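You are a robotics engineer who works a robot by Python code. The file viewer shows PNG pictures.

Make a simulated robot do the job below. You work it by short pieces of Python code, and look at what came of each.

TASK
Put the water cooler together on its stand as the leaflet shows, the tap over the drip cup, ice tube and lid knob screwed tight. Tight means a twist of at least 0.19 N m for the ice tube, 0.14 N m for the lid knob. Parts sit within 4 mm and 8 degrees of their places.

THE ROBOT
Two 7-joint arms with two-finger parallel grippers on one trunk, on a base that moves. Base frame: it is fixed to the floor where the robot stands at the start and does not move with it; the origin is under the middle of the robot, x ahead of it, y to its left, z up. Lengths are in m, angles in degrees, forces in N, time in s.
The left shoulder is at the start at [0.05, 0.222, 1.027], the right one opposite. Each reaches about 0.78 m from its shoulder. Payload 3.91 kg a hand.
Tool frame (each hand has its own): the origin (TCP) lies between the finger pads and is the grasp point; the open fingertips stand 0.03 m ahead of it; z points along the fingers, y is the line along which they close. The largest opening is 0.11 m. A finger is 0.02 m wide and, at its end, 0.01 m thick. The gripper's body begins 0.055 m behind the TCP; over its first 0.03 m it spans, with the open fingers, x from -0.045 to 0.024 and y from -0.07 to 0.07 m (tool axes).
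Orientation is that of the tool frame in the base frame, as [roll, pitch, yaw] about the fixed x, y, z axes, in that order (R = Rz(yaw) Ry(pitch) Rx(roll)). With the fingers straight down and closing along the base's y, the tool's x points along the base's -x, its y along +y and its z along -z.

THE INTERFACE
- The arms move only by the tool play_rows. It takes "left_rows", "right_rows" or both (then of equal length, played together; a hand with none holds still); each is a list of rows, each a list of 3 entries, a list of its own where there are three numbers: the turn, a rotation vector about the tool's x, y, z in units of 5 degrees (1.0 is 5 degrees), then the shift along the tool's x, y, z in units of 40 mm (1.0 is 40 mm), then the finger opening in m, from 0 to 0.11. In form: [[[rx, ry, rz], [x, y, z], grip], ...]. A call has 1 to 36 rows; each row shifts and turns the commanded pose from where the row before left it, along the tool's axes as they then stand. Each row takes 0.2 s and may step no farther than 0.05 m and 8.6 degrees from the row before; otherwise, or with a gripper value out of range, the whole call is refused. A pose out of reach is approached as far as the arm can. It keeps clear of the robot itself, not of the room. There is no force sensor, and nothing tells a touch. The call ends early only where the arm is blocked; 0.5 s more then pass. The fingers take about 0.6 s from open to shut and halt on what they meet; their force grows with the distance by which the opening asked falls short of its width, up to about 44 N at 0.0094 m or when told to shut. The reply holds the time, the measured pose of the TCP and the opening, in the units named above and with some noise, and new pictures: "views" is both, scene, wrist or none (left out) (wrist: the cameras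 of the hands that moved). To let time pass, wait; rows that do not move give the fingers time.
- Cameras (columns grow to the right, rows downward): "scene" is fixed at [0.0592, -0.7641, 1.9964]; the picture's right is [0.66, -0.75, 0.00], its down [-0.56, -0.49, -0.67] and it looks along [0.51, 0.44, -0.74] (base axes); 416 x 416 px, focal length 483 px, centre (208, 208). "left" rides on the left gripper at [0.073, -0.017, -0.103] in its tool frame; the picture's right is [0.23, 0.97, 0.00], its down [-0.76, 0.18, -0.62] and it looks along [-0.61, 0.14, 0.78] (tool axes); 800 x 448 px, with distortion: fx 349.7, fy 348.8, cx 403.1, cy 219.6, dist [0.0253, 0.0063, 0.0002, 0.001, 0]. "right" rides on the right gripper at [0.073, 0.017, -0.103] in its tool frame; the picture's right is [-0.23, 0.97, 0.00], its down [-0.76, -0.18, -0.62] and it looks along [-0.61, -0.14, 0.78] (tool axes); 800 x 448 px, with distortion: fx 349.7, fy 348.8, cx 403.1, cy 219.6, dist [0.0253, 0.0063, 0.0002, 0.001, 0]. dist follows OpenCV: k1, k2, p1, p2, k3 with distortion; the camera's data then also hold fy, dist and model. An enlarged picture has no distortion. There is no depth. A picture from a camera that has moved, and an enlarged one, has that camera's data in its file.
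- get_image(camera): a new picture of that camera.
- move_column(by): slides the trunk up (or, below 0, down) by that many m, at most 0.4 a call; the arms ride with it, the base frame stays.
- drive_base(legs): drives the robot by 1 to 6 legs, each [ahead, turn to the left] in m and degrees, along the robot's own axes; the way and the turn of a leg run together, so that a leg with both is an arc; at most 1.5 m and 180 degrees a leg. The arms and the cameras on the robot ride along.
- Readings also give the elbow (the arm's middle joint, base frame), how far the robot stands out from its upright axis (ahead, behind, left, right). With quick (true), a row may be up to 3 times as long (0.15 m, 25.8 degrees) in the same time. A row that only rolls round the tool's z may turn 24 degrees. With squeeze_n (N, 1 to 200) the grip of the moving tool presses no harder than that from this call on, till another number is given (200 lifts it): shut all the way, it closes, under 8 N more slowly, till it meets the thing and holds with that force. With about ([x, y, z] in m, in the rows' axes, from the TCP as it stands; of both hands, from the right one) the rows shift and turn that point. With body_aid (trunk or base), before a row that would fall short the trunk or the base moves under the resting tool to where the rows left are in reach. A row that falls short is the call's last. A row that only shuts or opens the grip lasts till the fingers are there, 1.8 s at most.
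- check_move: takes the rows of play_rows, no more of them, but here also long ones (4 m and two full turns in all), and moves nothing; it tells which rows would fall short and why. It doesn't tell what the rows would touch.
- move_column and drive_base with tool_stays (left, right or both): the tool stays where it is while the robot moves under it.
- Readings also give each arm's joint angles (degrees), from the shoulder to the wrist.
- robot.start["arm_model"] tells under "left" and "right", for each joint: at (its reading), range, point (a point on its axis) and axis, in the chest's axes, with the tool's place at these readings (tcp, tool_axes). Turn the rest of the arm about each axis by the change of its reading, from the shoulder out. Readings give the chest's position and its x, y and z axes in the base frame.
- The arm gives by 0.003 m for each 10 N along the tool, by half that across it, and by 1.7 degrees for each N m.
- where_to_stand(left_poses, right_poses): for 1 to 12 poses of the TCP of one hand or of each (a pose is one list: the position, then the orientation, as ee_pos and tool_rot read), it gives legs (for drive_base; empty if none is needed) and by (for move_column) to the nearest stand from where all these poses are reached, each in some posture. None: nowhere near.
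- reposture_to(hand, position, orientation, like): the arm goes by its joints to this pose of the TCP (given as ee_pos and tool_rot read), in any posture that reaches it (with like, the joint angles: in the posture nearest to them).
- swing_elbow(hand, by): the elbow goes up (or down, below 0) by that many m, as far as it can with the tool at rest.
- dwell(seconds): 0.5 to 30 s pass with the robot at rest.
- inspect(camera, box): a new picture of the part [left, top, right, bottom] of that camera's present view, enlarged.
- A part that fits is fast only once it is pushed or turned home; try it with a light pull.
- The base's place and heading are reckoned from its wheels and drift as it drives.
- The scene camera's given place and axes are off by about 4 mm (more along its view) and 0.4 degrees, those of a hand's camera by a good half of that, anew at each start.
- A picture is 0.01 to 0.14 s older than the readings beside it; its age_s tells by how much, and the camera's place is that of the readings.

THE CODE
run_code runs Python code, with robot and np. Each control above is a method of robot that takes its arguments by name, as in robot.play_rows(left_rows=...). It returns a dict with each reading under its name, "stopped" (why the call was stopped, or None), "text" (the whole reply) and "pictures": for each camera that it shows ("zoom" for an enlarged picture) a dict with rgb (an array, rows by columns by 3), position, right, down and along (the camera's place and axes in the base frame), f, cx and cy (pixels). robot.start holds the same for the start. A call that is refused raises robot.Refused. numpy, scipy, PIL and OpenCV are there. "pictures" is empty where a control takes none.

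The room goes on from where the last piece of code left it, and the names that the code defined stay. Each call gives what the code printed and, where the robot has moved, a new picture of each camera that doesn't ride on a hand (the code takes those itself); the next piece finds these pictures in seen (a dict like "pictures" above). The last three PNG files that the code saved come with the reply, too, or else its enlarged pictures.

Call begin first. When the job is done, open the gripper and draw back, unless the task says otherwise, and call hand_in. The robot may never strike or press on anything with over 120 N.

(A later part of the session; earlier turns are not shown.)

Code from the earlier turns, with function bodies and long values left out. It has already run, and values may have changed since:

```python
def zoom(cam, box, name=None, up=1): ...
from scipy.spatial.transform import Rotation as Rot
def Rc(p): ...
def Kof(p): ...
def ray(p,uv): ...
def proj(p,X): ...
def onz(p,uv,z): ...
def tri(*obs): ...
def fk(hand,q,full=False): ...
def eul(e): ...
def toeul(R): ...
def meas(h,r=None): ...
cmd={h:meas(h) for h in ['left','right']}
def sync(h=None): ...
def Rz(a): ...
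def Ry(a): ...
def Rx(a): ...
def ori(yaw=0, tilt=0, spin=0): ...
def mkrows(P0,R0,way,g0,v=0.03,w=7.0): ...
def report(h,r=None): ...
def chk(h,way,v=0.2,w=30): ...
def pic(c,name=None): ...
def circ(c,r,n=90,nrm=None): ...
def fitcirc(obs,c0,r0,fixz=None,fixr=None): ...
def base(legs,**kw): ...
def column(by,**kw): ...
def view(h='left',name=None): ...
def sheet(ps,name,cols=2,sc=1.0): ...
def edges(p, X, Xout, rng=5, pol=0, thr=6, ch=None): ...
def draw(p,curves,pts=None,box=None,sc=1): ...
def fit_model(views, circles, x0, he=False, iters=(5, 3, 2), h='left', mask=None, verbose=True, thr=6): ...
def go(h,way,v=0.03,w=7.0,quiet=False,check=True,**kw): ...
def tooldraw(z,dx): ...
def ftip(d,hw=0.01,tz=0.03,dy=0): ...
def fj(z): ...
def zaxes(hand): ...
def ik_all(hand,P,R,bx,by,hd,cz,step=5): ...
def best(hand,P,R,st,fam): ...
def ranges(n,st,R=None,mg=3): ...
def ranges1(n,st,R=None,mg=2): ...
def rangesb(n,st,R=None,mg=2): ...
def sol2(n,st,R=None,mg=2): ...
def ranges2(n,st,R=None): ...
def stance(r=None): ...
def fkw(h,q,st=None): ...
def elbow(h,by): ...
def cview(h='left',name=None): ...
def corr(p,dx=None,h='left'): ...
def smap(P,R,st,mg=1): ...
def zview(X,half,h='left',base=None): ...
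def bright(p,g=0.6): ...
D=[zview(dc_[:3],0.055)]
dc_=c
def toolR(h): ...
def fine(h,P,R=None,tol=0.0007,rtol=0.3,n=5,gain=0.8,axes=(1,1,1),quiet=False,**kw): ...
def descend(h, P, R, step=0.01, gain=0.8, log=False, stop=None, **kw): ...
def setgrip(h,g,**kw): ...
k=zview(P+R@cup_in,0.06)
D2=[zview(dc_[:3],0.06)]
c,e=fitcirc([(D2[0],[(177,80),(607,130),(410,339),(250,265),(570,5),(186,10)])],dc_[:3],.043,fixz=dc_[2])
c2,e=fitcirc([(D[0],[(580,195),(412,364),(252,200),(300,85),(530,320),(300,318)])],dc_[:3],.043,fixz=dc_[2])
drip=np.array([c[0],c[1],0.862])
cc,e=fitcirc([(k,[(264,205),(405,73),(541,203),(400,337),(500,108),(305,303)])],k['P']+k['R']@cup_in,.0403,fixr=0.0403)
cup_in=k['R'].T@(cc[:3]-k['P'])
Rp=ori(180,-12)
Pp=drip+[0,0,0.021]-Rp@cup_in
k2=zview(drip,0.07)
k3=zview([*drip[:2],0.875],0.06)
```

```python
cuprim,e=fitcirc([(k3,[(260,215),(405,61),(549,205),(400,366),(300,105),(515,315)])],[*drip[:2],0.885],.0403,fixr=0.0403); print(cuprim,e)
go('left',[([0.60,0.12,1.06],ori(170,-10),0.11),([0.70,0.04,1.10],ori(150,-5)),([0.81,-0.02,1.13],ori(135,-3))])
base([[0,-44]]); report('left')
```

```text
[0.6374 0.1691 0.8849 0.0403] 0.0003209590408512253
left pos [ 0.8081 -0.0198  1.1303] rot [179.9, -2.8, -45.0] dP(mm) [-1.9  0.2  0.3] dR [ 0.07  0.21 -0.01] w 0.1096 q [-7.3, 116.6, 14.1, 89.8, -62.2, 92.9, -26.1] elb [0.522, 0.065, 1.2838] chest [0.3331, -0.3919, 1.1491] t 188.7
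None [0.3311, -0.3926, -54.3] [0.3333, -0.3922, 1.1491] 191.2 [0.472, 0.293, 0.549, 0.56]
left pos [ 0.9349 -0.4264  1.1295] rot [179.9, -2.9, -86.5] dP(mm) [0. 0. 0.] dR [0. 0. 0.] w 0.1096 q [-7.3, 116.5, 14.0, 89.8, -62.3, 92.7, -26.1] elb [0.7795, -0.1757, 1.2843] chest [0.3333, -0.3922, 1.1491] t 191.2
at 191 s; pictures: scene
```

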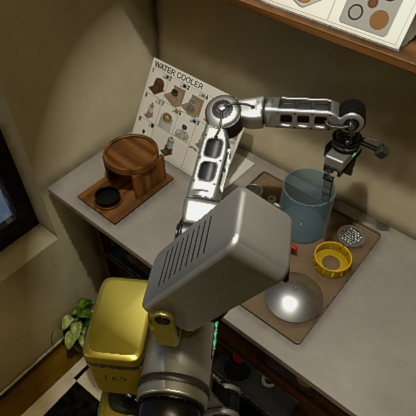

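```python
go('left',[([0.99,-0.52,1.11],ori(93,-3))])
column(-0.10,tool_stays='left'); report('left')
print(smap([1.03,-0.483,0.885],ori(90,-3),stance()))
go('left',[([1.02,-0.52,1.05],ori(90,-3)),([1.02,-0.515,0.99],ori(90,-3))])
G=[zview([1.025,-0.485,0.86],0.07)]
zc=zoom('scene',[310,195,380,265],'b.png',2)
sheet([bright(G[0]),G[0]['full']],'a.png')
```

```text
left pos [ 0.9893 -0.5219  1.1077] rot [-180.0, -3.2, -87.0] dP(mm) [-0.7 -1.9 -2.3] dR [-0.2  -0.01  0.  ] w 0.1096 q [-38.2, 132.5, 25.9, 65.6, -50.7, 84.3, -34.9] elb [0.7995, -0.2924, 1.3034] chest [0.3333, -0.3921, 1.1491] t 192.6
None [0.3325, -0.3911, 1.05] [-0.292, 0.191] 194.8
left pos [ 0.9895 -0.5203  1.109 ] rot [-179.9, -3.0, -87.0] dP(mm) [0. 0. 0.] dR [0. 0. 0.] w 0.1096 q [-37.3, 140.3, 29.5, 47.6, -47.2, 99.7, -41.2] elb [0.783, -0.3239, 1.2272] chest [0.3325, -0.3911, 1.05] t 194.8
...............|.01243320......
left pos [ 1.0204 -0.5149  0.9887] rot [-180.0, -2.9, -89.8] dP(mm) [ 0.4  0.1 -1.3] dR [0.1 0.  0.2] w 0.1096 q [-45.2, 133.1, 26.8, 56.4, -49.3, 84.0, -44.2] elb [0.8081, -0.3094, 1.1836] chest [0.3326, -0.3912, 1.05] t 196.3
at 197 s; pictures: scene, b.png, a.png
```

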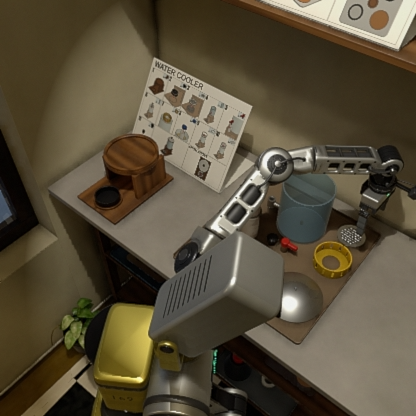

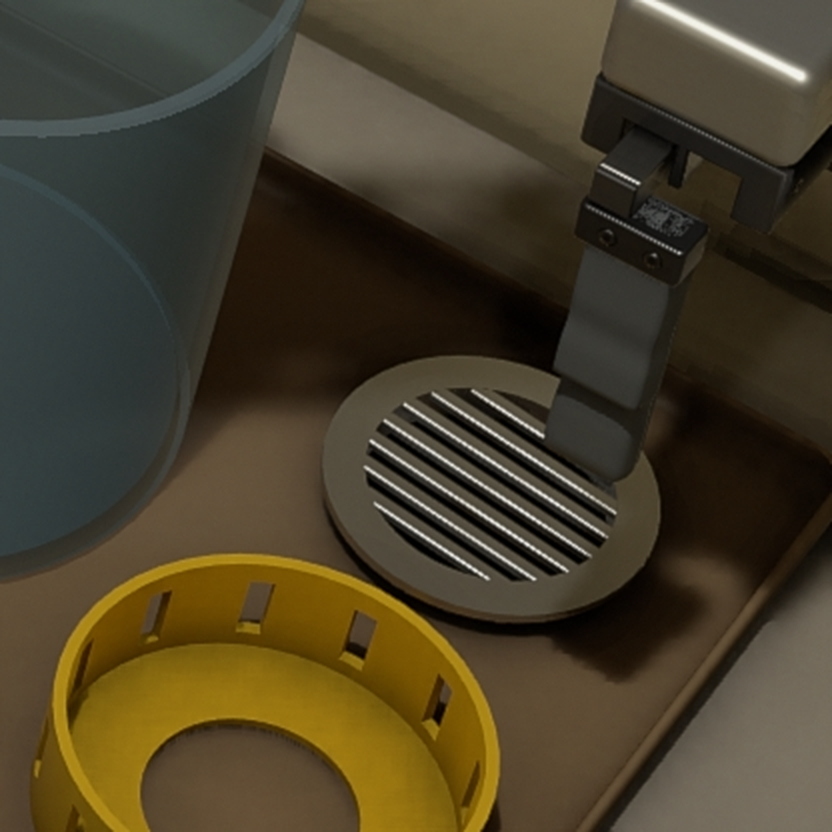

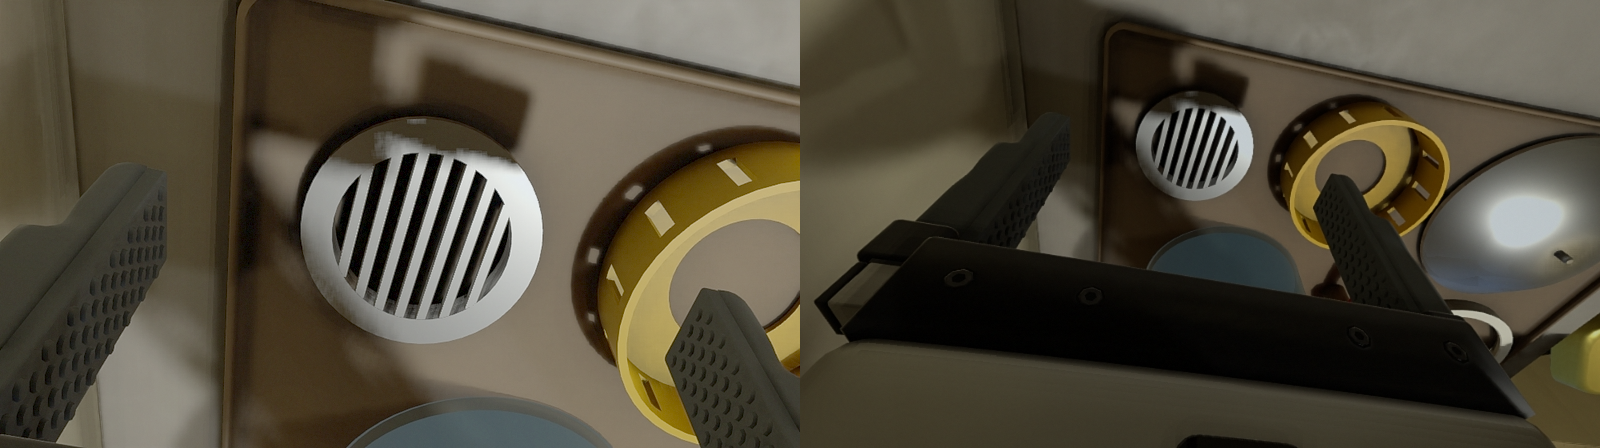

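```python
c,e=fitcirc([(G[0],[(301,228),(422,117),(543,232),(420,344),(335,308),(508,310)])],[1.025,-.485,.862],.0403,fixz=0.862); print(c,e)
a=onz(G[0],[(438,158),(385,313)],0.862); print('bar',np.degrees(np.arctan2(*(a[1]-a[0])[[1,0]])))
print('tray rim',onz(G[0],[(240,80),(232,300)],0.862),'basket',onz(G[0],[(600,300),(618,370)],0.853),onz(G[0],[(618,370)],0.888))
go('left',[([c[0],c[1]-0.005,0.93],ori(90,-3),0.1)],v=0.02)
G.append(zview([c[0],c[1],0.86],0.07))
sheet([draw(bright(G[1]),[circ(c[:3],c[3])]),G[1]['full']],'a.png')
```

```text
[ 1.0163 -0.4811  0.862   0.0417] 0.00019034023507211715
bar 84.67372823781974
tray rim [[ 1.0815 -0.5199  0.862 ]
 [ 1.0785 -0.4431  0.862 ]] basket [[ 0.9445 -0.469   0.853 ]
 [ 0.9256 -0.4401  0.853 ]] [ 0.9421 -0.4612  0.888 ]
left pos [ 1.0158 -0.4863  0.9286] rot [180.0, -3.0, -89.9] dP(mm) [-0.5 -0.2 -1.4] dR [-0.   0.   0.1] w 0.1004 q [-43.5, 126.1, 22.5, 67.4, -53.6, 75.4, -42.1] elb [0.8135, -0.278, 1.1704] chest [0.3326, -0.3912, 1.05] t 198.3
at 199 s; pictures: scene, a.png
```

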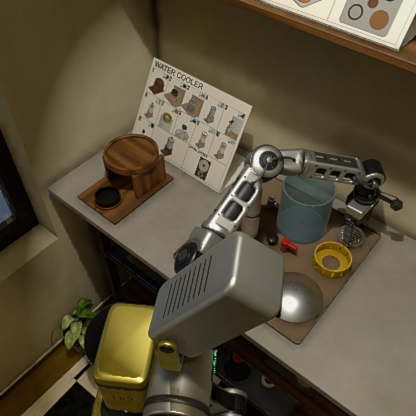

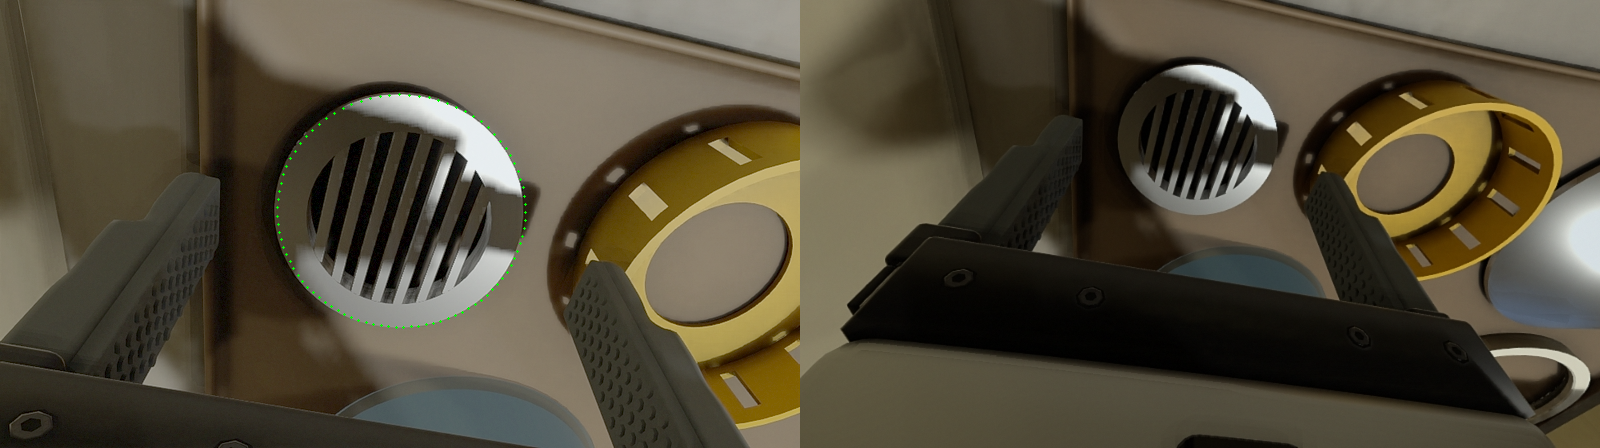

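```python
c,e=fitcirc([(G[0],[(301,228),(422,117),(543,232),(420,344),(335,308),(508,310)]),(G[1],[(276,208),(400,93),(524,208),(400,328),(312,293),(488,293)])],[1.025,-.485,.862],.0403); print(c,e); gr=c
a=onz(G[1],[(422,135),(370,297)],c[2]); print('bar',np.degrees(np.arctan2(*(a[1]-a[0])[[1,0]])))
Rg=ori(85,-3); Pg=np.array([c[0]-0.0005,c[1],0.860])-0.026*Rg[:,2]; print(Pg)
go('left',[(Pg+[0,0,0.02],Rg,0.094)],v=0.02)
descend('left',Pg+[0,0,-0.008],Rg,step=0.004,log=True,stop=0.002,gain=0.6)
report('left')
G.append(zview([c[0],c[1],0.86],0.07))
sheet([draw(bright(G[2]),[circ(c[:3],c[3])]),G[2]['full']],'a.png')
zc=zoom('scene',[315,200,385,270],'b.png',2)
```

```text
[ 1.0168 -0.4824  0.8651  0.0411] 0.0002467090844618465
bar 86.02268036126598
[ 1.0165 -0.4811  0.886 ]
left pos [ 1.0153 -0.4793  0.9036] rot [179.8, -2.9, -95.1] dP(mm) [-1.2  1.8 -2.4] dR [ 0.12  0.19 -0.11] w 0.0953 q [-45.1, 124.2, 22.5, 68.9, -54.8, 72.9, -47.3] elb [0.819, -0.2721, 1.1586] chest [0.3326, -0.3912, 1.05] t 199.9
 z 0.9008 lag 0.9 xy [ 0.9 -1.4] rot [ 0.2  -0.02  0.2 ]
 z 0.9003 lag 4.0 xy [-0.4 -0.2] rot [ 0.1  -0.01 -0.  ]
contact
left pos [ 1.0161 -0.4813  0.9003] rot [180.0, -2.9, -95.0] dP(mm) [-0.5  0.   1.7] dR [0.26 0.08 0.04] w 0.0938 q [-46.0, 124.3, 22.4, 69.1, -54.7, 71.9, -46.9] elb [0.8169, -0.2741, 1.1573] chest [0.3326, -0.3912, 1.05] t 201.2
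at 202 s; pictures: scene, a.png, b.png
```

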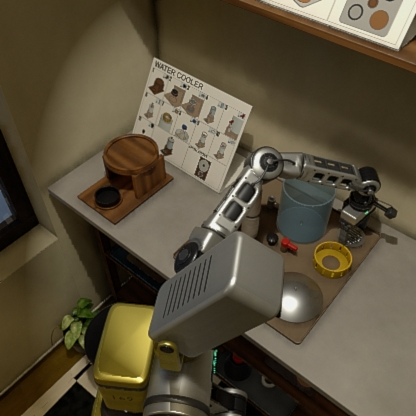

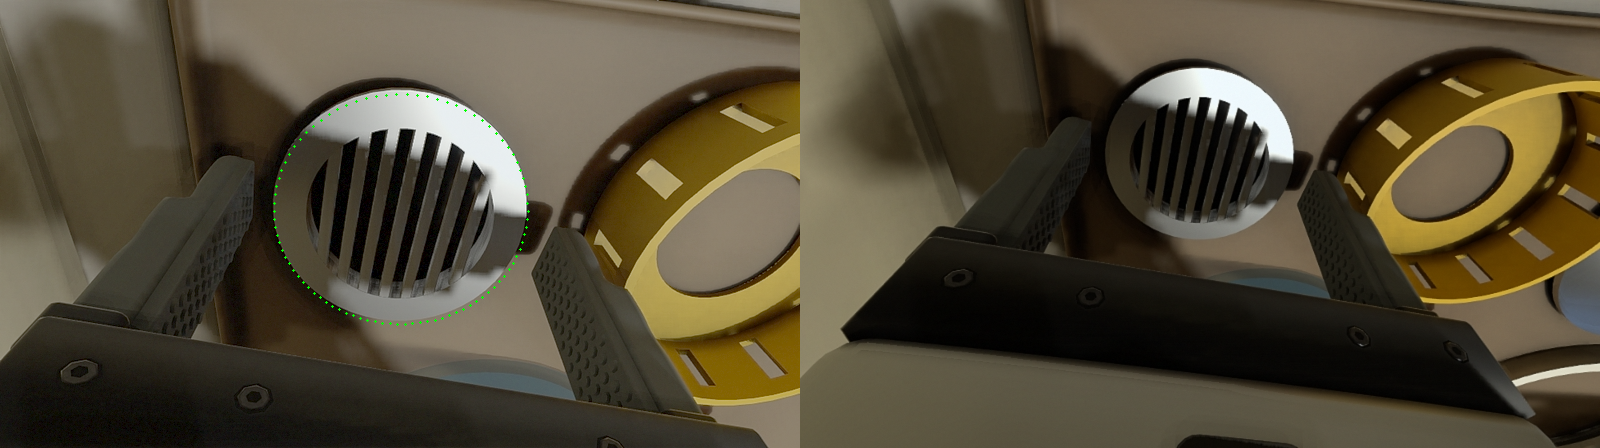

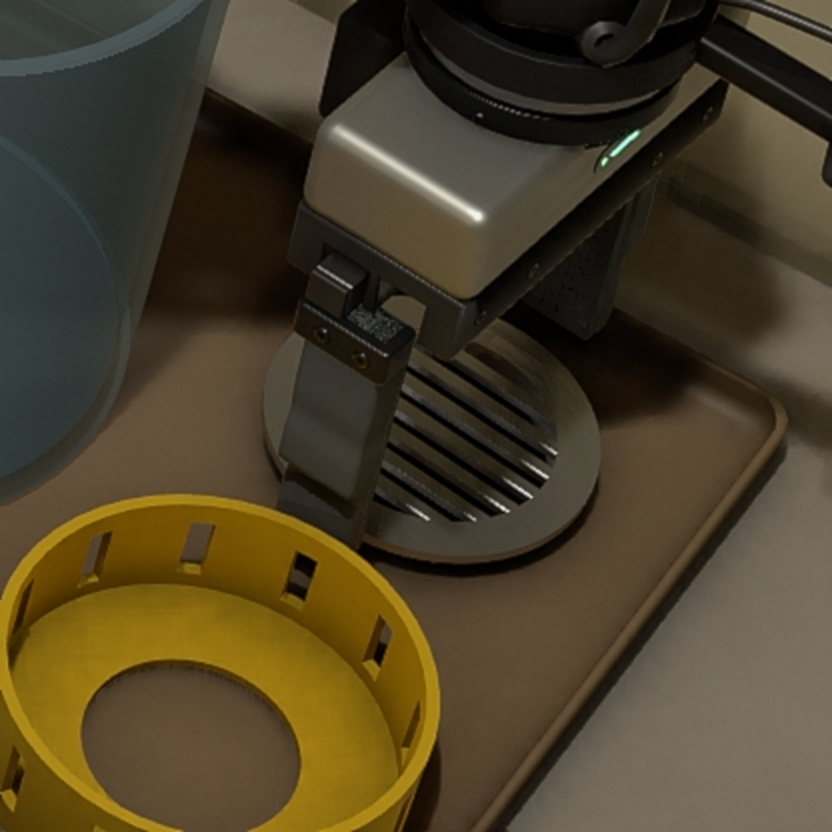

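```python
def descend(h,P,R,step=0.01,gain=0.6,log=False,stop=None,**kw):
    P=np.array(P,float); s=np.sign(P[2]-meas(h)[0][2])
    for i in range(40):
        Pm,Rm=meas(h); e=P-Pm; rem=e[2]*s; e[2]=0
        if rem<0.0007: break
        rv=Rot.from_matrix(R@Rm.T).as_rotvec()*0.4
        go(h,[(cmd[h][0]+gain*e+[0,0,s*min(step,rem)],Rot.from_rotvec(rv).as_matrix()@cmd[h][1])],quiet=True,check=False,v=0.01,**kw)
        Pm,Rm=meas(h); lag=(Pm[2]-cmd[h][0][2])*-s
        if log: print(' z %.4f lag %.1f xy'%(Pm[2],lag*1000),np.round((Pm-P)[:2]*1000,1),'rot',np.round(np.degrees(Rot.from_matrix(Rm@R.T).as_rotvec()),2))
        if stop is not None and lag>stop: print('contact'); return False
    return True
Pg[1]=-0.4815
descend('left',Pg+[0,0,-0.008],Rg,step=0.003,log=True,stop=0.004)
report('left')
G.append(zview([c[0],c[1],0.86],0.07))
sheet([draw(bright(G[-1]),[circ(c[:3],c[3])]),G[-1]['full']],'a.png')
zc=zoom('scene',[315,200,385,270],'b.png',2)
```

```text
z 0.8960 lag 0.4 xy [-1.8 -0.5] rot [ 0.1  -0.01 -0.  ]
 z 0.8907 lag -1.9 xy [-0.9 -1.7] rot [ 0.11  0.09 -0.01]
 z 0.8908 lag 1.2 xy [-0.8 -1.1] rot [ 0.1  -0.01 -0.  ]
 z 0.8877 lag 1.1 xy [0.8 1.4] rot [0.21 0.08 0.29]
 z 0.8846 lag 1.0 xy [2.2 1.7] rot [-0.42 -0.16  0.11]
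 z 0.8840 lag 3.4 xy [0.2 0. ] rot [-0.32 -0.17 -0.39]
 z 0.8839 lag 6.3 xy [ 0.  -0.3] rot [ 0.   0.  -0.2]
contact
left pos [ 1.0165 -0.4818  0.8839] rot [180.0, -3.0, -95.2] dP(mm) [-0.4 -0.4  6.3] dR [ 0.11  0.01 -0.15] w 0.0932 q [-49.2, 123.2, 25.1, 68.5, -56.1, 71.0, -47.3] elb [0.8233, -0.2743, 1.1479] chest [0.3315, -0.3913, 1.0508] t 205.4
at 206 s; pictures: scene, a.png, b.png
```

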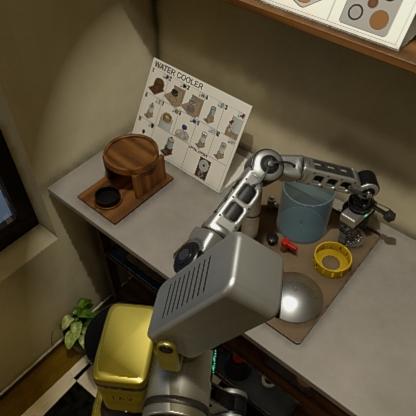

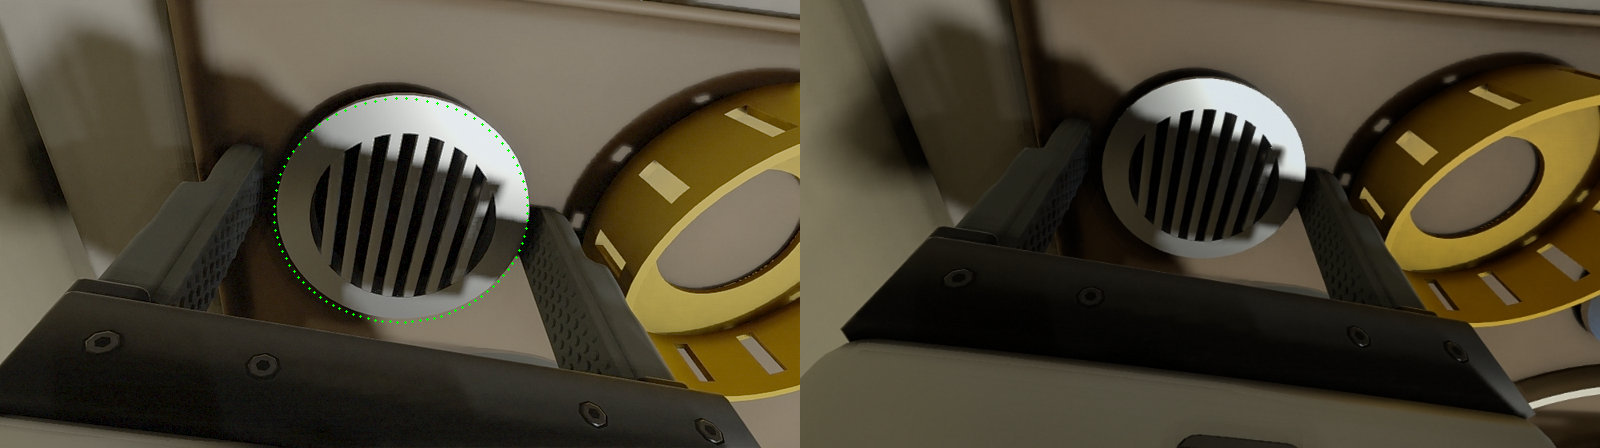

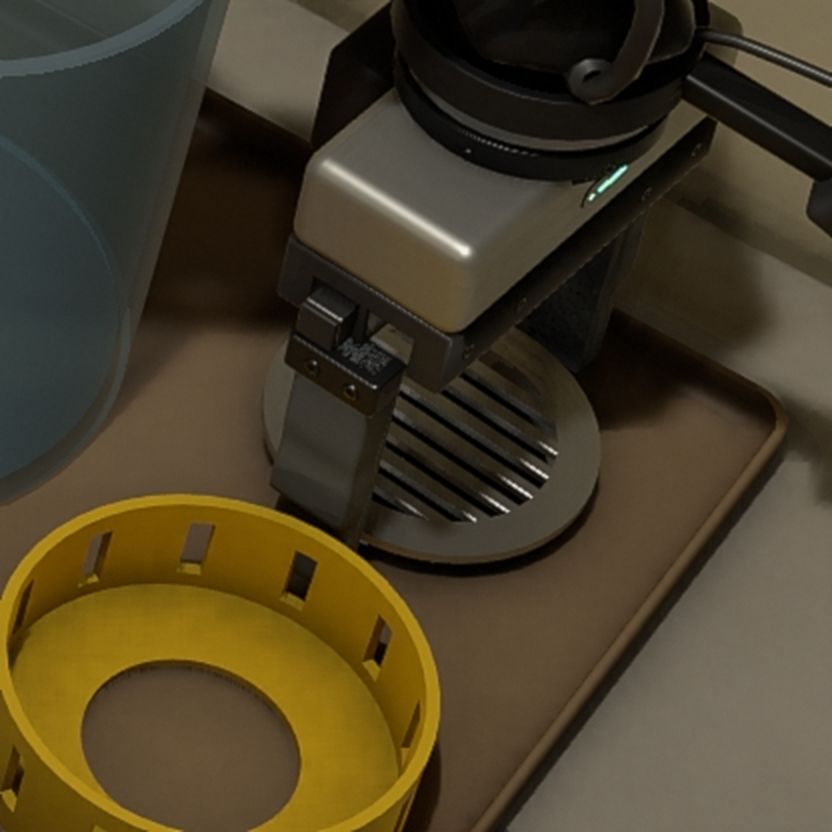

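```python
go('left',[(cmd['left'][0]+[0,0,0.0075],None)],v=0.01)
fine('left',[1.0165,-0.4818,0.886],Rg,tol=0.001,n=3,gain=0.6)
setgrip('left',0.0,squeeze_n=15)
Pc0,Rc0=meas('left')
go('left',[(cmd['left'][0]+[0,0,0.03],None)],v=0.01)
P,R=meas('left'); gin=Rc0.T@(np.array([1.0168,-0.4824,0.8625])-Pc0)
g1=zview(P+R@gin,0.06)
sheet([draw(bright(g1),[circ(P+R@gin,0.0411)]),g1['full']],'a.png')
zc=zoom('scene',[315,195,385,265],'b.png',2)
```

```text
left pos [ 1.0166 -0.4819  0.8847] rot [-179.9, -2.9, -95.0] dP(mm) [-0.3 -0.5 -0.4] dR [ 0.2  -0.1   0.05] w 0.0939 q [-48.6, 123.2, 24.7, 69.1, -56.3, 71.0, -46.7] elb [0.8234, -0.2712, 1.1497] chest [0.3329, -0.3918, 1.0502] t 206.4
fine [ 1.0163 -0.4824  0.8858] err [-0.2 -0.6 -0.2] rot err [-0.08  0.21 -0.11] aim-meas [0.5 1.1 0.1] w 0.0939
grip 0.0825 [1.0164, -0.4825, 0.8858] [-179.9, -3.2, -95.1]
left pos [ 1.0179 -0.4813  0.9162] rot [-179.9, -3.2, -95.1] dP(mm) [1.1 0.  0.3] dR [-0.1  -0.07 -0.05] w 0.0825 q [-44.9, 123.8, 24.5, 68.0, -55.8, 75.0, -47.2] elb [0.8179, -0.2673, 1.1583] chest [0.333, -0.3918, 1.0506] t 209.2
at 210 s; pictures: scene, a.png, b.png
```

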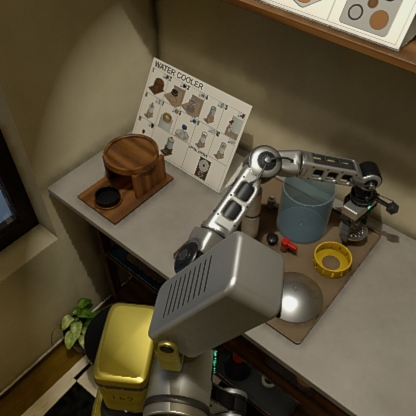

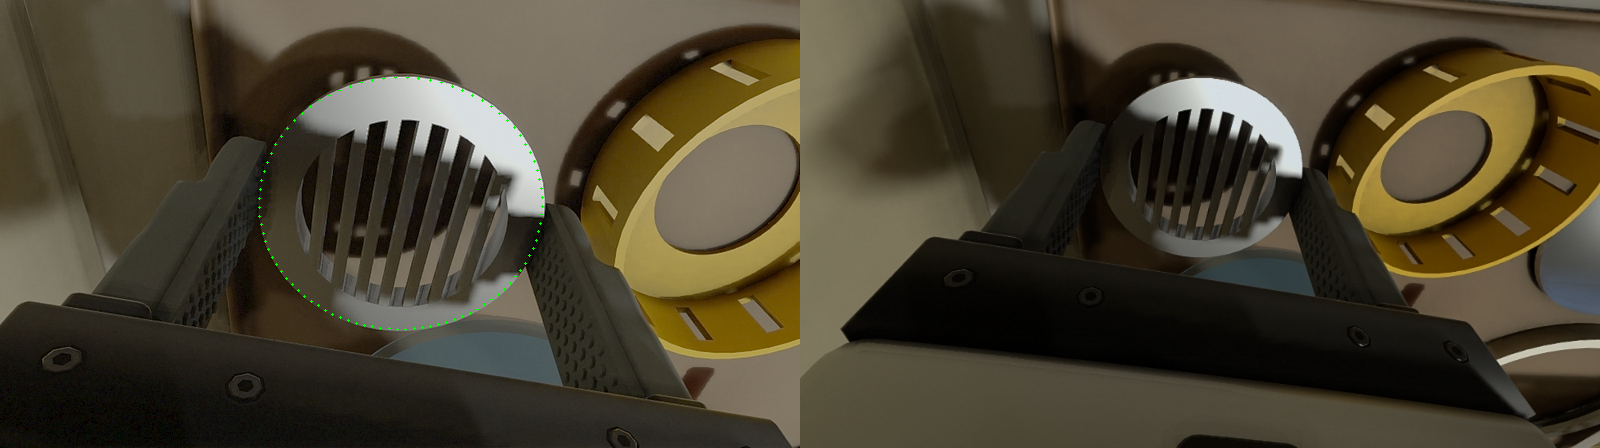

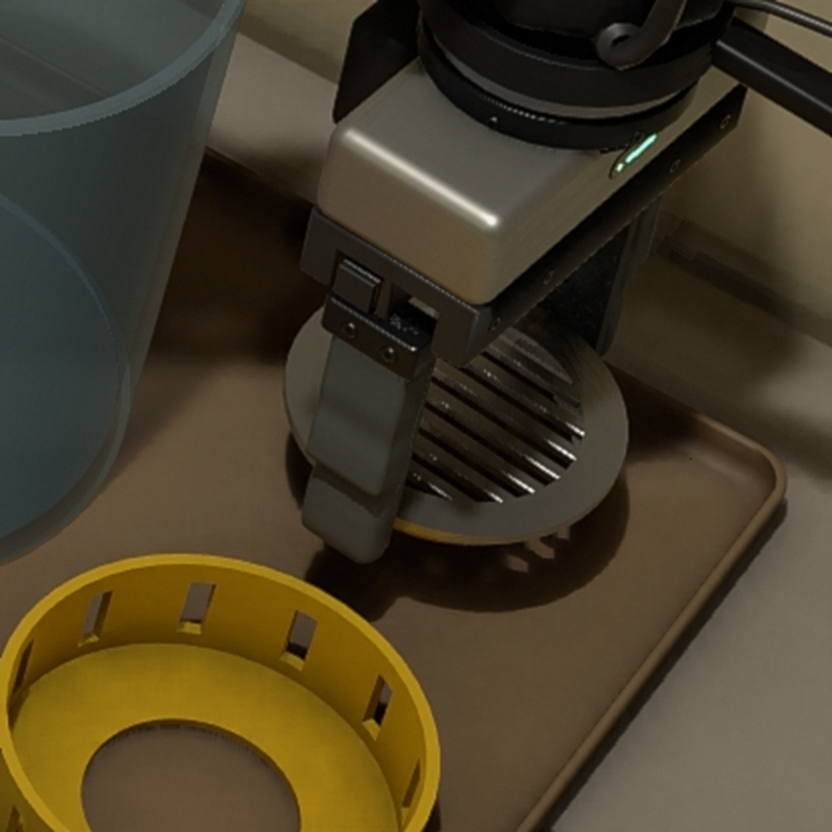

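```python
cc,e=fitcirc([(g1,[(259,205),(402,76),(545,205),(400,331),(300,295),(500,298),(500,110)])],g1['P']+g1['R']@gin,.0415,fixr=0.0417); print(cc,e); gin=g1['R'].T@(cc[:3]-g1['P']); print(gin)
a=onz(g1,[(418,121),(380,304)],cc[2]); bar=np.degrees(np.arctan2(*(a[1]-a[0])[[1,0]])); print('bar',bar, toeul(g1['R']))
go('left',[([1.01,-0.50,1.0],None),([0.99,-0.50,1.09],None)],v=0.02)
column(0.10,tool_stays='left')
go('left',[([0.935,-0.43,1.13],ori(110,-3))],v=0.02)
base([[0,43]]); report('left')
for z in (1.05,1.0,0.95,0.91): print(smap([0.637,0.169,z],ori(180,-3),stance()))
```

```text
[ 1.0177 -0.4809  0.8932  0.0417] 0.0002125562636775444
[-0.0004 -0.0008  0.0222]
bar 87.35042447871949 [-179.9   -3.2  -95.1]
left pos [ 0.9905 -0.5007  1.0897] rot [-179.9, -3.3, -95.1] dP(mm) [ 0.5 -0.7 -0.3] dR [-0.2  -0.06 -0.05] w 0.0825 q [-34.1, 135.7, 27.6, 54.4, -48.9, 96.9, -48.5] elb [0.7872, -0.2969, 1.222] chest [0.3331, -0.3918, 1.0505] t 212.1
None [0.333, -0.391, 1.1492] [-0.392, 0.091] 214.2
left pos [ 0.9333 -0.4318  1.1317] rot [179.8, -3.0, -70.0] dP(mm) [-1.7 -1.8  1.7] dR [-0.07  0.19 -0.01] w 0.0825 q [-6.5, 119.8, 10.9, 90.2, -59.6, 89.9, -10.2] elb [0.7711, -0.1821, 1.296] chest [0.3331, -0.3911, 1.1492] t 215.9
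None [0.3355, -0.3898, -11.4] [0.3331, -0.3909, 1.1492] 218.6 [0.479, 0.293, 0.541, 0.56]
left pos [ 0.8004 -0.0123  1.1317] rot [-179.9, -3.1, -27.3] dP(mm) [0. 0. 0.] dR [0. 0. 0.] w 0.0825 q [-6.6, 120.0, 10.9, 90.2, -59.7, 89.8, -10.2] elb [0.5125, 0.0586, 1.2989] chest [0.3331, -0.3909, 1.1492] t 218.6
...............|..011234455320.
...............|01223345566431.
.............011223445566665421
...........01123345566666666532
at 219 s; pictures: scene
```

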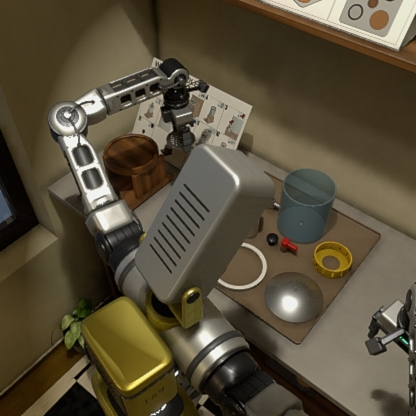

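```python
go('left',[([0.70,0.04,1.08],ori(179,-3)),([0.62,0.09,1.05],None),([0.60,0.12,1.02],ori(179,-15))],v=0.025)
d1=zview(cuprim[:3],0.06)
go('left',[([0.58,0.17,1.00],ori(179,-15))],v=0.02)
d2=zview(cuprim[:3],0.06)
sheet([draw(bright(d),[circ(cuprim[:3],cuprim[3])]) for d in (d1,d2)]+[d1['full'],d2['full']],'a.png')
```

```text
left pos [0.6002 0.1201 1.0223] rot [-179.9, -15.0, -1.2] dP(mm) [0.2 0.1 2.3] dR [ 0.1  -0.   -0.17] w 0.0825 q [63.1, 141.5, -73.8, 118.5, -68.9, 64.3, -12.4] elb [0.2724, 0.0516, 1.254] chest [0.3332, -0.391, 1.1492] t 221.2
left pos [0.5787 0.1695 1.0017] rot [-179.9, -14.9, -1.2] dP(mm) [-1.3 -0.5  1.7] dR [ 0.1   0.1  -0.17] w 0.0825 q [65.8, 140.9, -81.1, 109.3, -68.4, 63.8, -23.4] elb [0.2702, 0.0548, 1.2456] chest [0.3331, -0.391, 1.1492] t 222.7
at 223 s; pictures: scene, a.png
```

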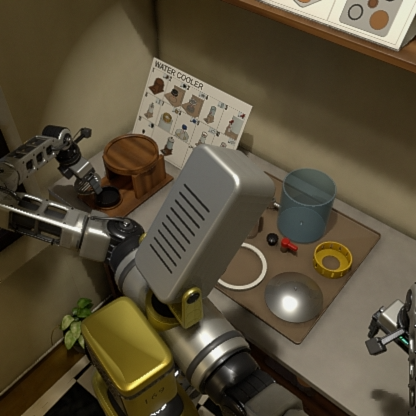

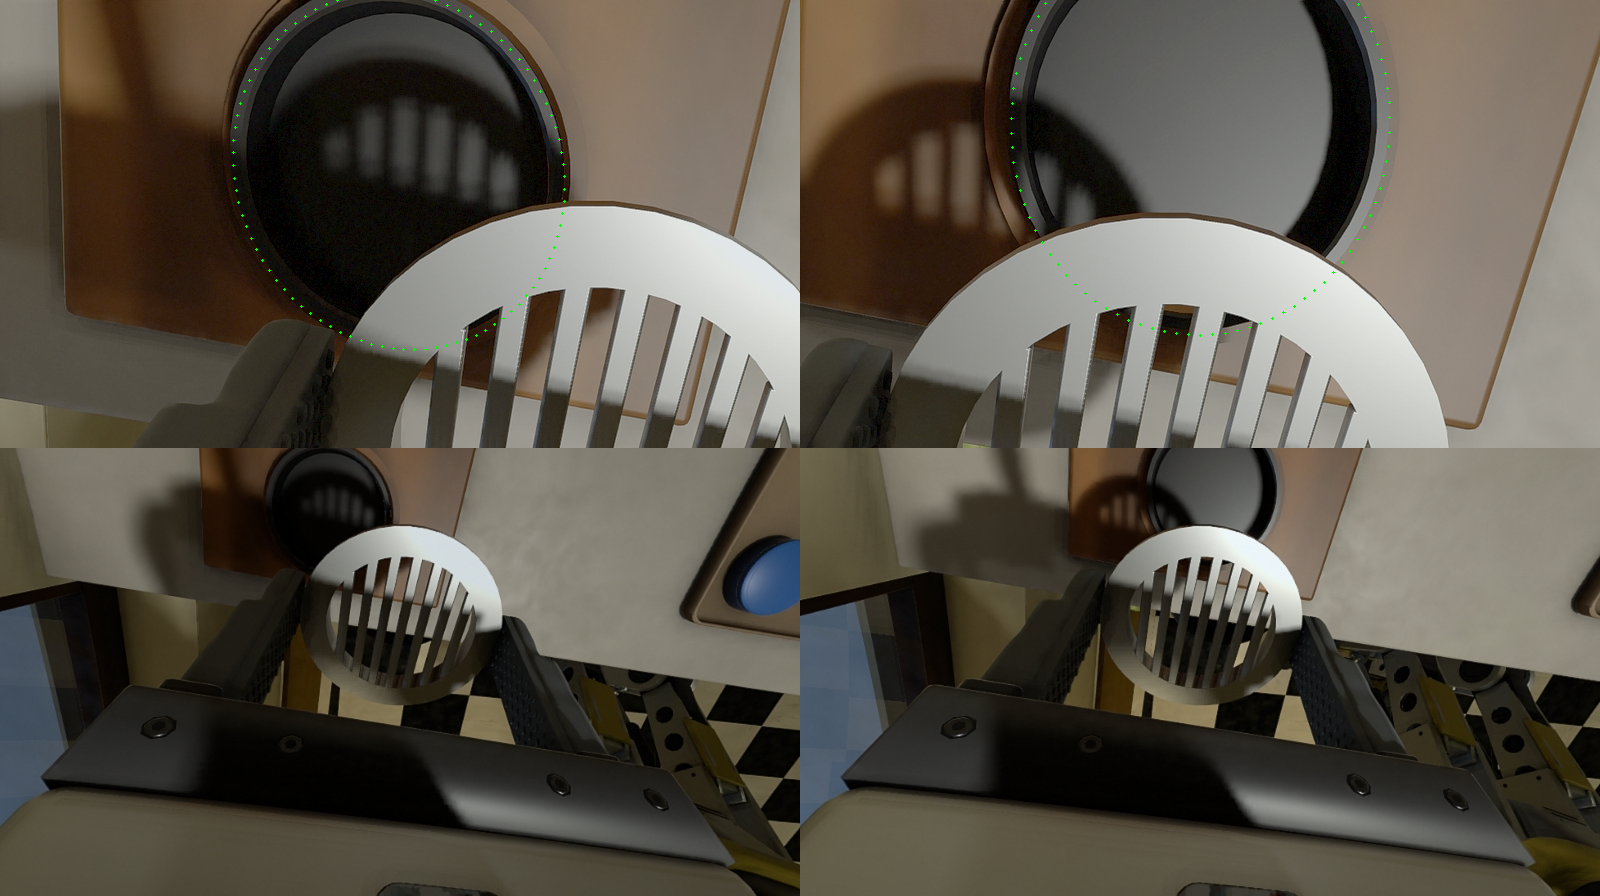

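```python
Rp=ori(179.5,-3); Pp=np.array([0.6374,0.1695,0.888])-Rp@gin; print(Pp)
go('left',[([0.615,0.169,0.98],Rp),(Pp+[0,0,0.03],Rp)],v=0.02)
descend('left',Pp+[0,0,0.012],Rp,step=0.006,log=True,stop=0.005)
fine('left',Pp+[0,0,0.011],Rp,tol=0.001,n=3,gain=0.6)
zc=zoom('scene',[70,150,140,220],'b.png',2)
p=cview(name='a.png')
```

```text
[0.6366 0.1687 0.9102]
left pos [0.6369 0.1686 0.9424] rot [-179.9, -2.9, -0.6] dP(mm) [ 0.3 -0.1  2.2] dR [ 0.1   0.1  -0.09] w 0.0825 q [55.0, 122.1, -78.8, 100.4, -74.2, 65.6, -12.2] elb [0.3632, 0.0953, 1.2336] chest [0.3342, -0.3919, 1.1478] t 224.7
 z 0.9344 lag 0.2 xy [-0.   0.2] rot [ 0.1  -0.1  -0.09]
 z 0.9280 lag -0.2 xy [-1.2 -0.4] rot [ 0.1  -0.1  -0.09]
 z 0.9230 lag 0.7 xy [0.8 1.3] rot [ 0.1  -0.1  -0.09]
 z 0.9244 lag 2.9 xy [0.7 0.2] rot [ 0.1  -0.1  -0.09]
 z 0.9205 lag 1.2 xy [-0.8 -0.3] rot [-0.2   0.3   0.29]
fine [0.6359 0.1684 0.9206] err [-0.7 -0.3 -0.6] rot err [-0.1   0.2   0.19] aim-meas [ 0.9 -0.1 -0.9] w 0.0825
at 228 s; pictures: scene, b.png, a.png
```

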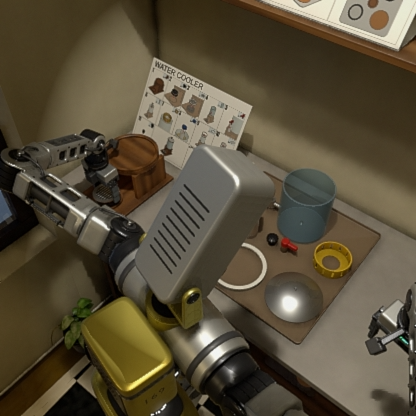

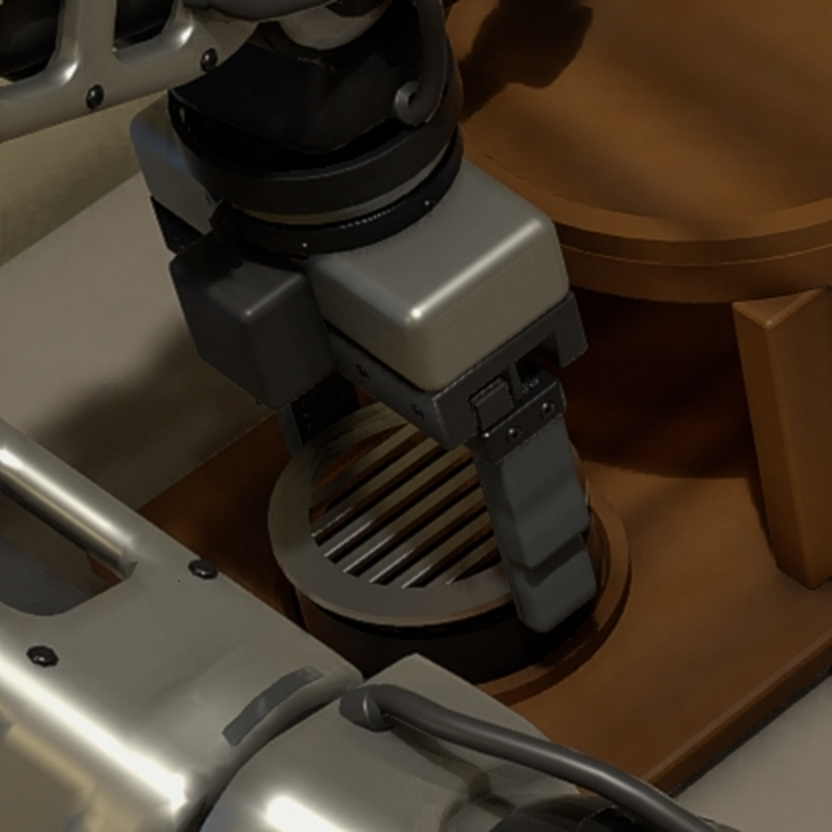

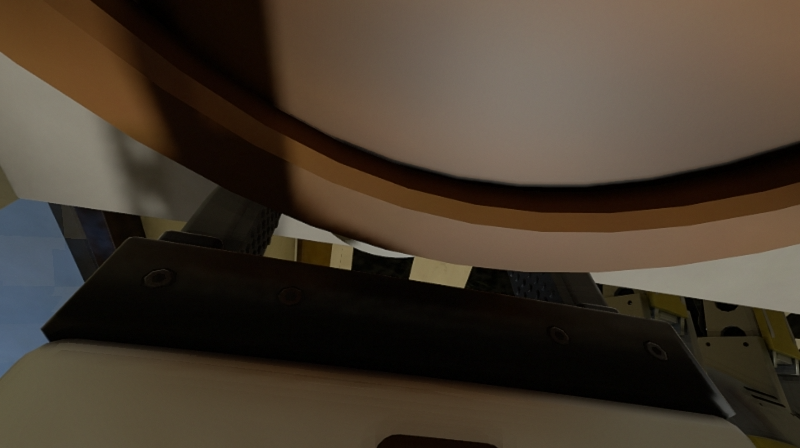

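```python
descend('left',Pp+[0,0,-0.006],Rp,step=0.003,log=True,stop=0.004)
report('left')
zc=zoom('scene',[70,150,140,220],'b.png',2)
```

```text
z 0.9178 lag 1.1 xy [0.3 0.8] rot [ 0.1  -0.1  -0.09]
 z 0.9163 lag 2.6 xy [ 0.9 -0.2] rot [ 0.2  -0.3  -0.19]
 z 0.9146 lag 3.9 xy [0.5 0.1] rot [ 0.29 -0.4  -0.28]
 z 0.9123 lag 4.6 xy [-0.2  1. ] rot [-0.  -0.2 -0.3]
contact
left pos [0.6364 0.1697 0.9123] rot [-180.0, -3.2, -0.8] dP(mm) [0.3 1.6 4.6] dR [ 0.23 -0.34 -0.43] w 0.0828 q [54.4, 120.0, -83.2, 99.6, -75.0, 60.3, -12.3] elb [0.3742, 0.0978, 1.2283] chest [0.3324, -0.3931, 1.1484] t 230.4
at 230 s; pictures: scene, b.png
```

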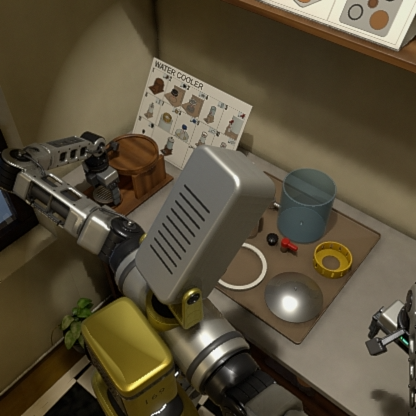

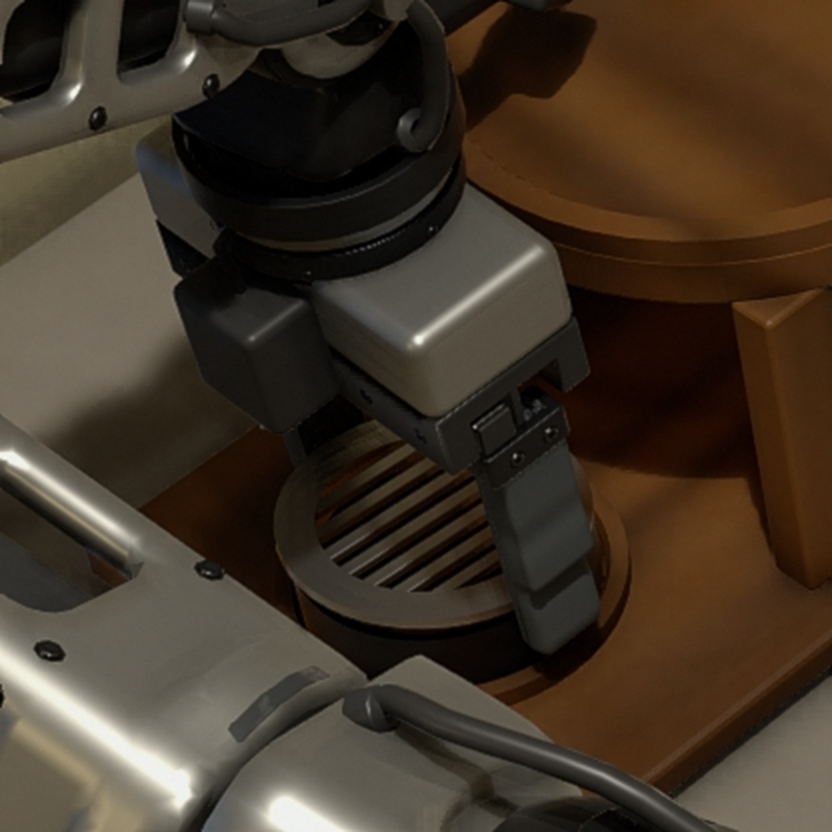

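```python
go('left',[(cmd['left'][0]+[0.0025,0,0.002],None)],v=0.005)
zc=zoom('scene',[75,170,145,240],'a.png',2)
go('left',[(cmd['left'][0]+[0.0015,0,0.0],None)],v=0.005)
zc=zoom('scene',[75,170,145,240],'b.png',2)
```

```text
left pos [0.6382 0.1674 0.9106] rot [179.9, -2.9, -0.5] dP(mm) [-0.4 -0.7  0.9] dR [ 0.14 -0.04 -0.13] w 0.0827 q [54.2, 119.4, -83.1, 99.3, -75.1, 60.4, -12.0] elb [0.3779, 0.1004, 1.2256] chest [0.3325, -0.3926, 1.1483] t 231.1
left pos [0.6402 0.1683 0.91  ] rot [179.9, -2.9, -0.5] dP(mm) [0.1 0.2 0.3] dR [ 0.14 -0.04 -0.13] w 0.0827 q [54.1, 119.2, -83.0, 99.1, -75.1, 60.5, -11.9] elb [0.378, 0.1017, 1.2233] chest [0.3328, -0.392, 1.1483] t 231.5
at 232 s; pictures: scene, a.png, b.png
```

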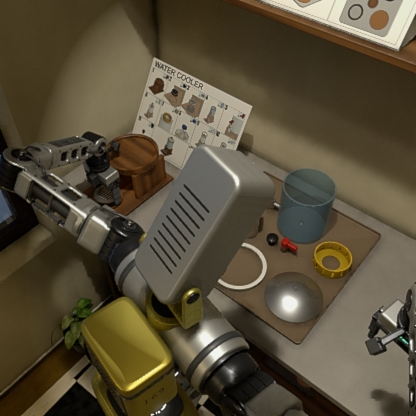

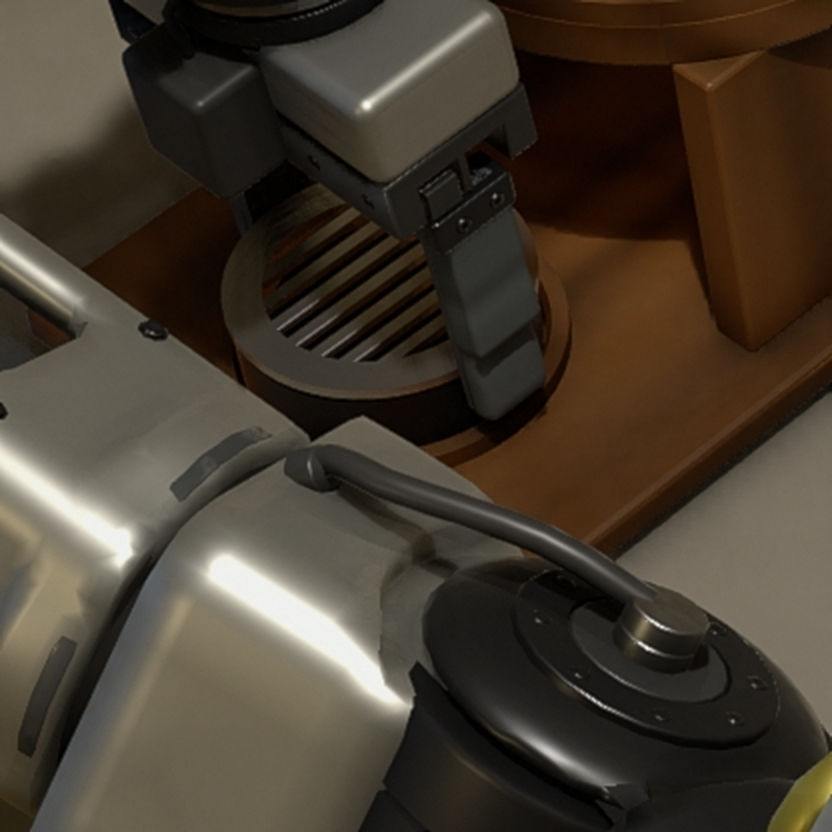

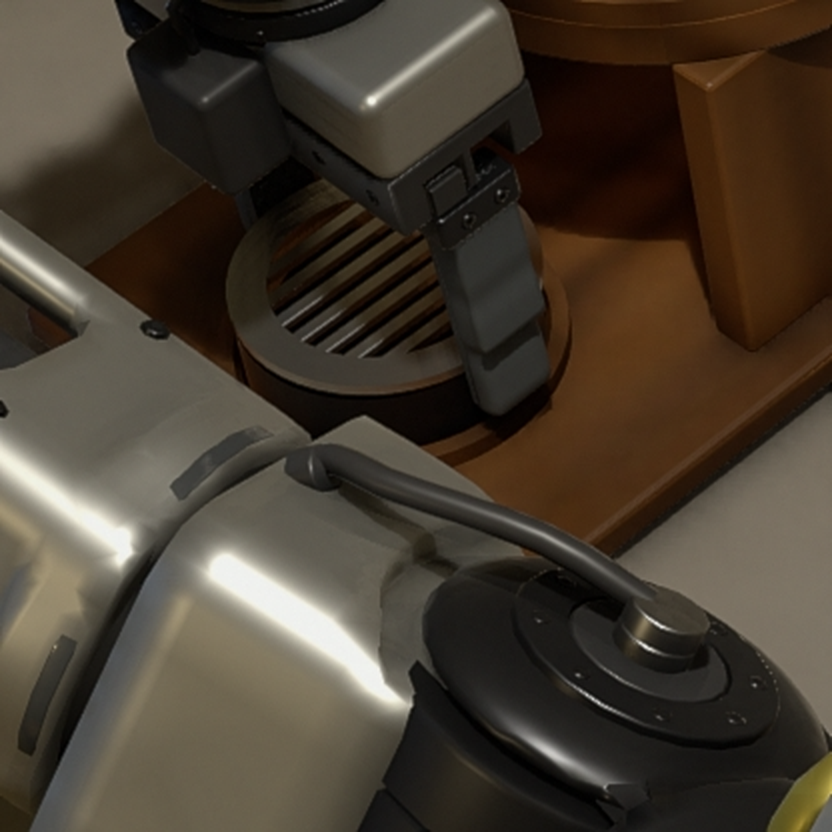

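```python
go('left',[(cmd['left'][0]+[-0.001,0.0005,-0.003],None)],v=0.005)
go('left',[(cmd['left'][0]+[0,0,0.002],None)],v=0.005)
setgrip('left',0.10)
go('left',[(cmd['left'][0]+[-0.002,0,0.025],None),([0.615,0.17,0.98],None),([0.61,0.17,0.99],ori(180,-15))],v=0.02)
k3=zview([0.6374,0.1695,0.885],0.06)
go('left',[([0.60,0.14,1.04],ori(150,-5)),([0.62,0.06,1.06],ori(100,0))],v=0.025)
k4=zview([0.6374,0.1695,0.885],0.06)
sheet([draw(bright(k),[circ([0.6374,0.1695,0.888],0.0417)]) for k in (k3,k4)],'a.png')
zc=zoom('scene',[75,165,145,235],'b.png',2)
```

```text
left pos [0.6403 0.1696 0.9085] rot [-180.0, -3.1, -0.6] dP(mm) [1.2 1.  1.8] dR [ 0.24 -0.24 -0.23] w 0.0827 q [54.1, 119.1, -83.3, 99.0, -75.2, 60.1, -12.0] elb [0.3797, 0.0992, 1.2243] chest [0.3327, -0.3923, 1.1484] t 232.1
left pos [0.6387 0.1695 0.9083] rot [-180.0, -2.9, -0.6] dP(mm) [-0.4  0.9 -0.4] dR [ 0.24 -0.04 -0.23] w 0.0827 q [54.0, 119.3, -83.2, 99.3, -75.2, 60.2, -11.9] elb [0.3779, 0.1028, 1.2253] chest [0.3328, -0.3919, 1.1482] t 232.6
grip 0.1006 [0.6388, 0.1694, 0.9085] [-180.0, -2.9, -0.2]
left pos [0.6107 0.1722 0.9914] rot [179.8, -15.0, -0.1] dP(mm) [0.7 2.2 1.4] dR [-0.19  0.   -0.15] w 0.1006 q [64.1, 135.1, -80.3, 106.7, -69.7, 62.2, -19.2] elb [0.2996, 0.0697, 1.2405] chest [0.3328, -0.3919, 1.1481] t 235.1
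left pos [0.6202 0.0594 1.0606] rot [180.0, 0.2, -80.1] dP(mm) [ 0.2 -0.6  0.6] dR [ 0.2   0.03 -0.1 ] w 0.1006 q [60.9, 128.3, -55.5, 120.1, -69.7, 90.4, -71.4] elb [0.3311, 0.083, 1.2425] chest [0.3328, -0.3904, 1.1496] t 238.6
at 239 s; pictures: scene, a.png, b.png
```

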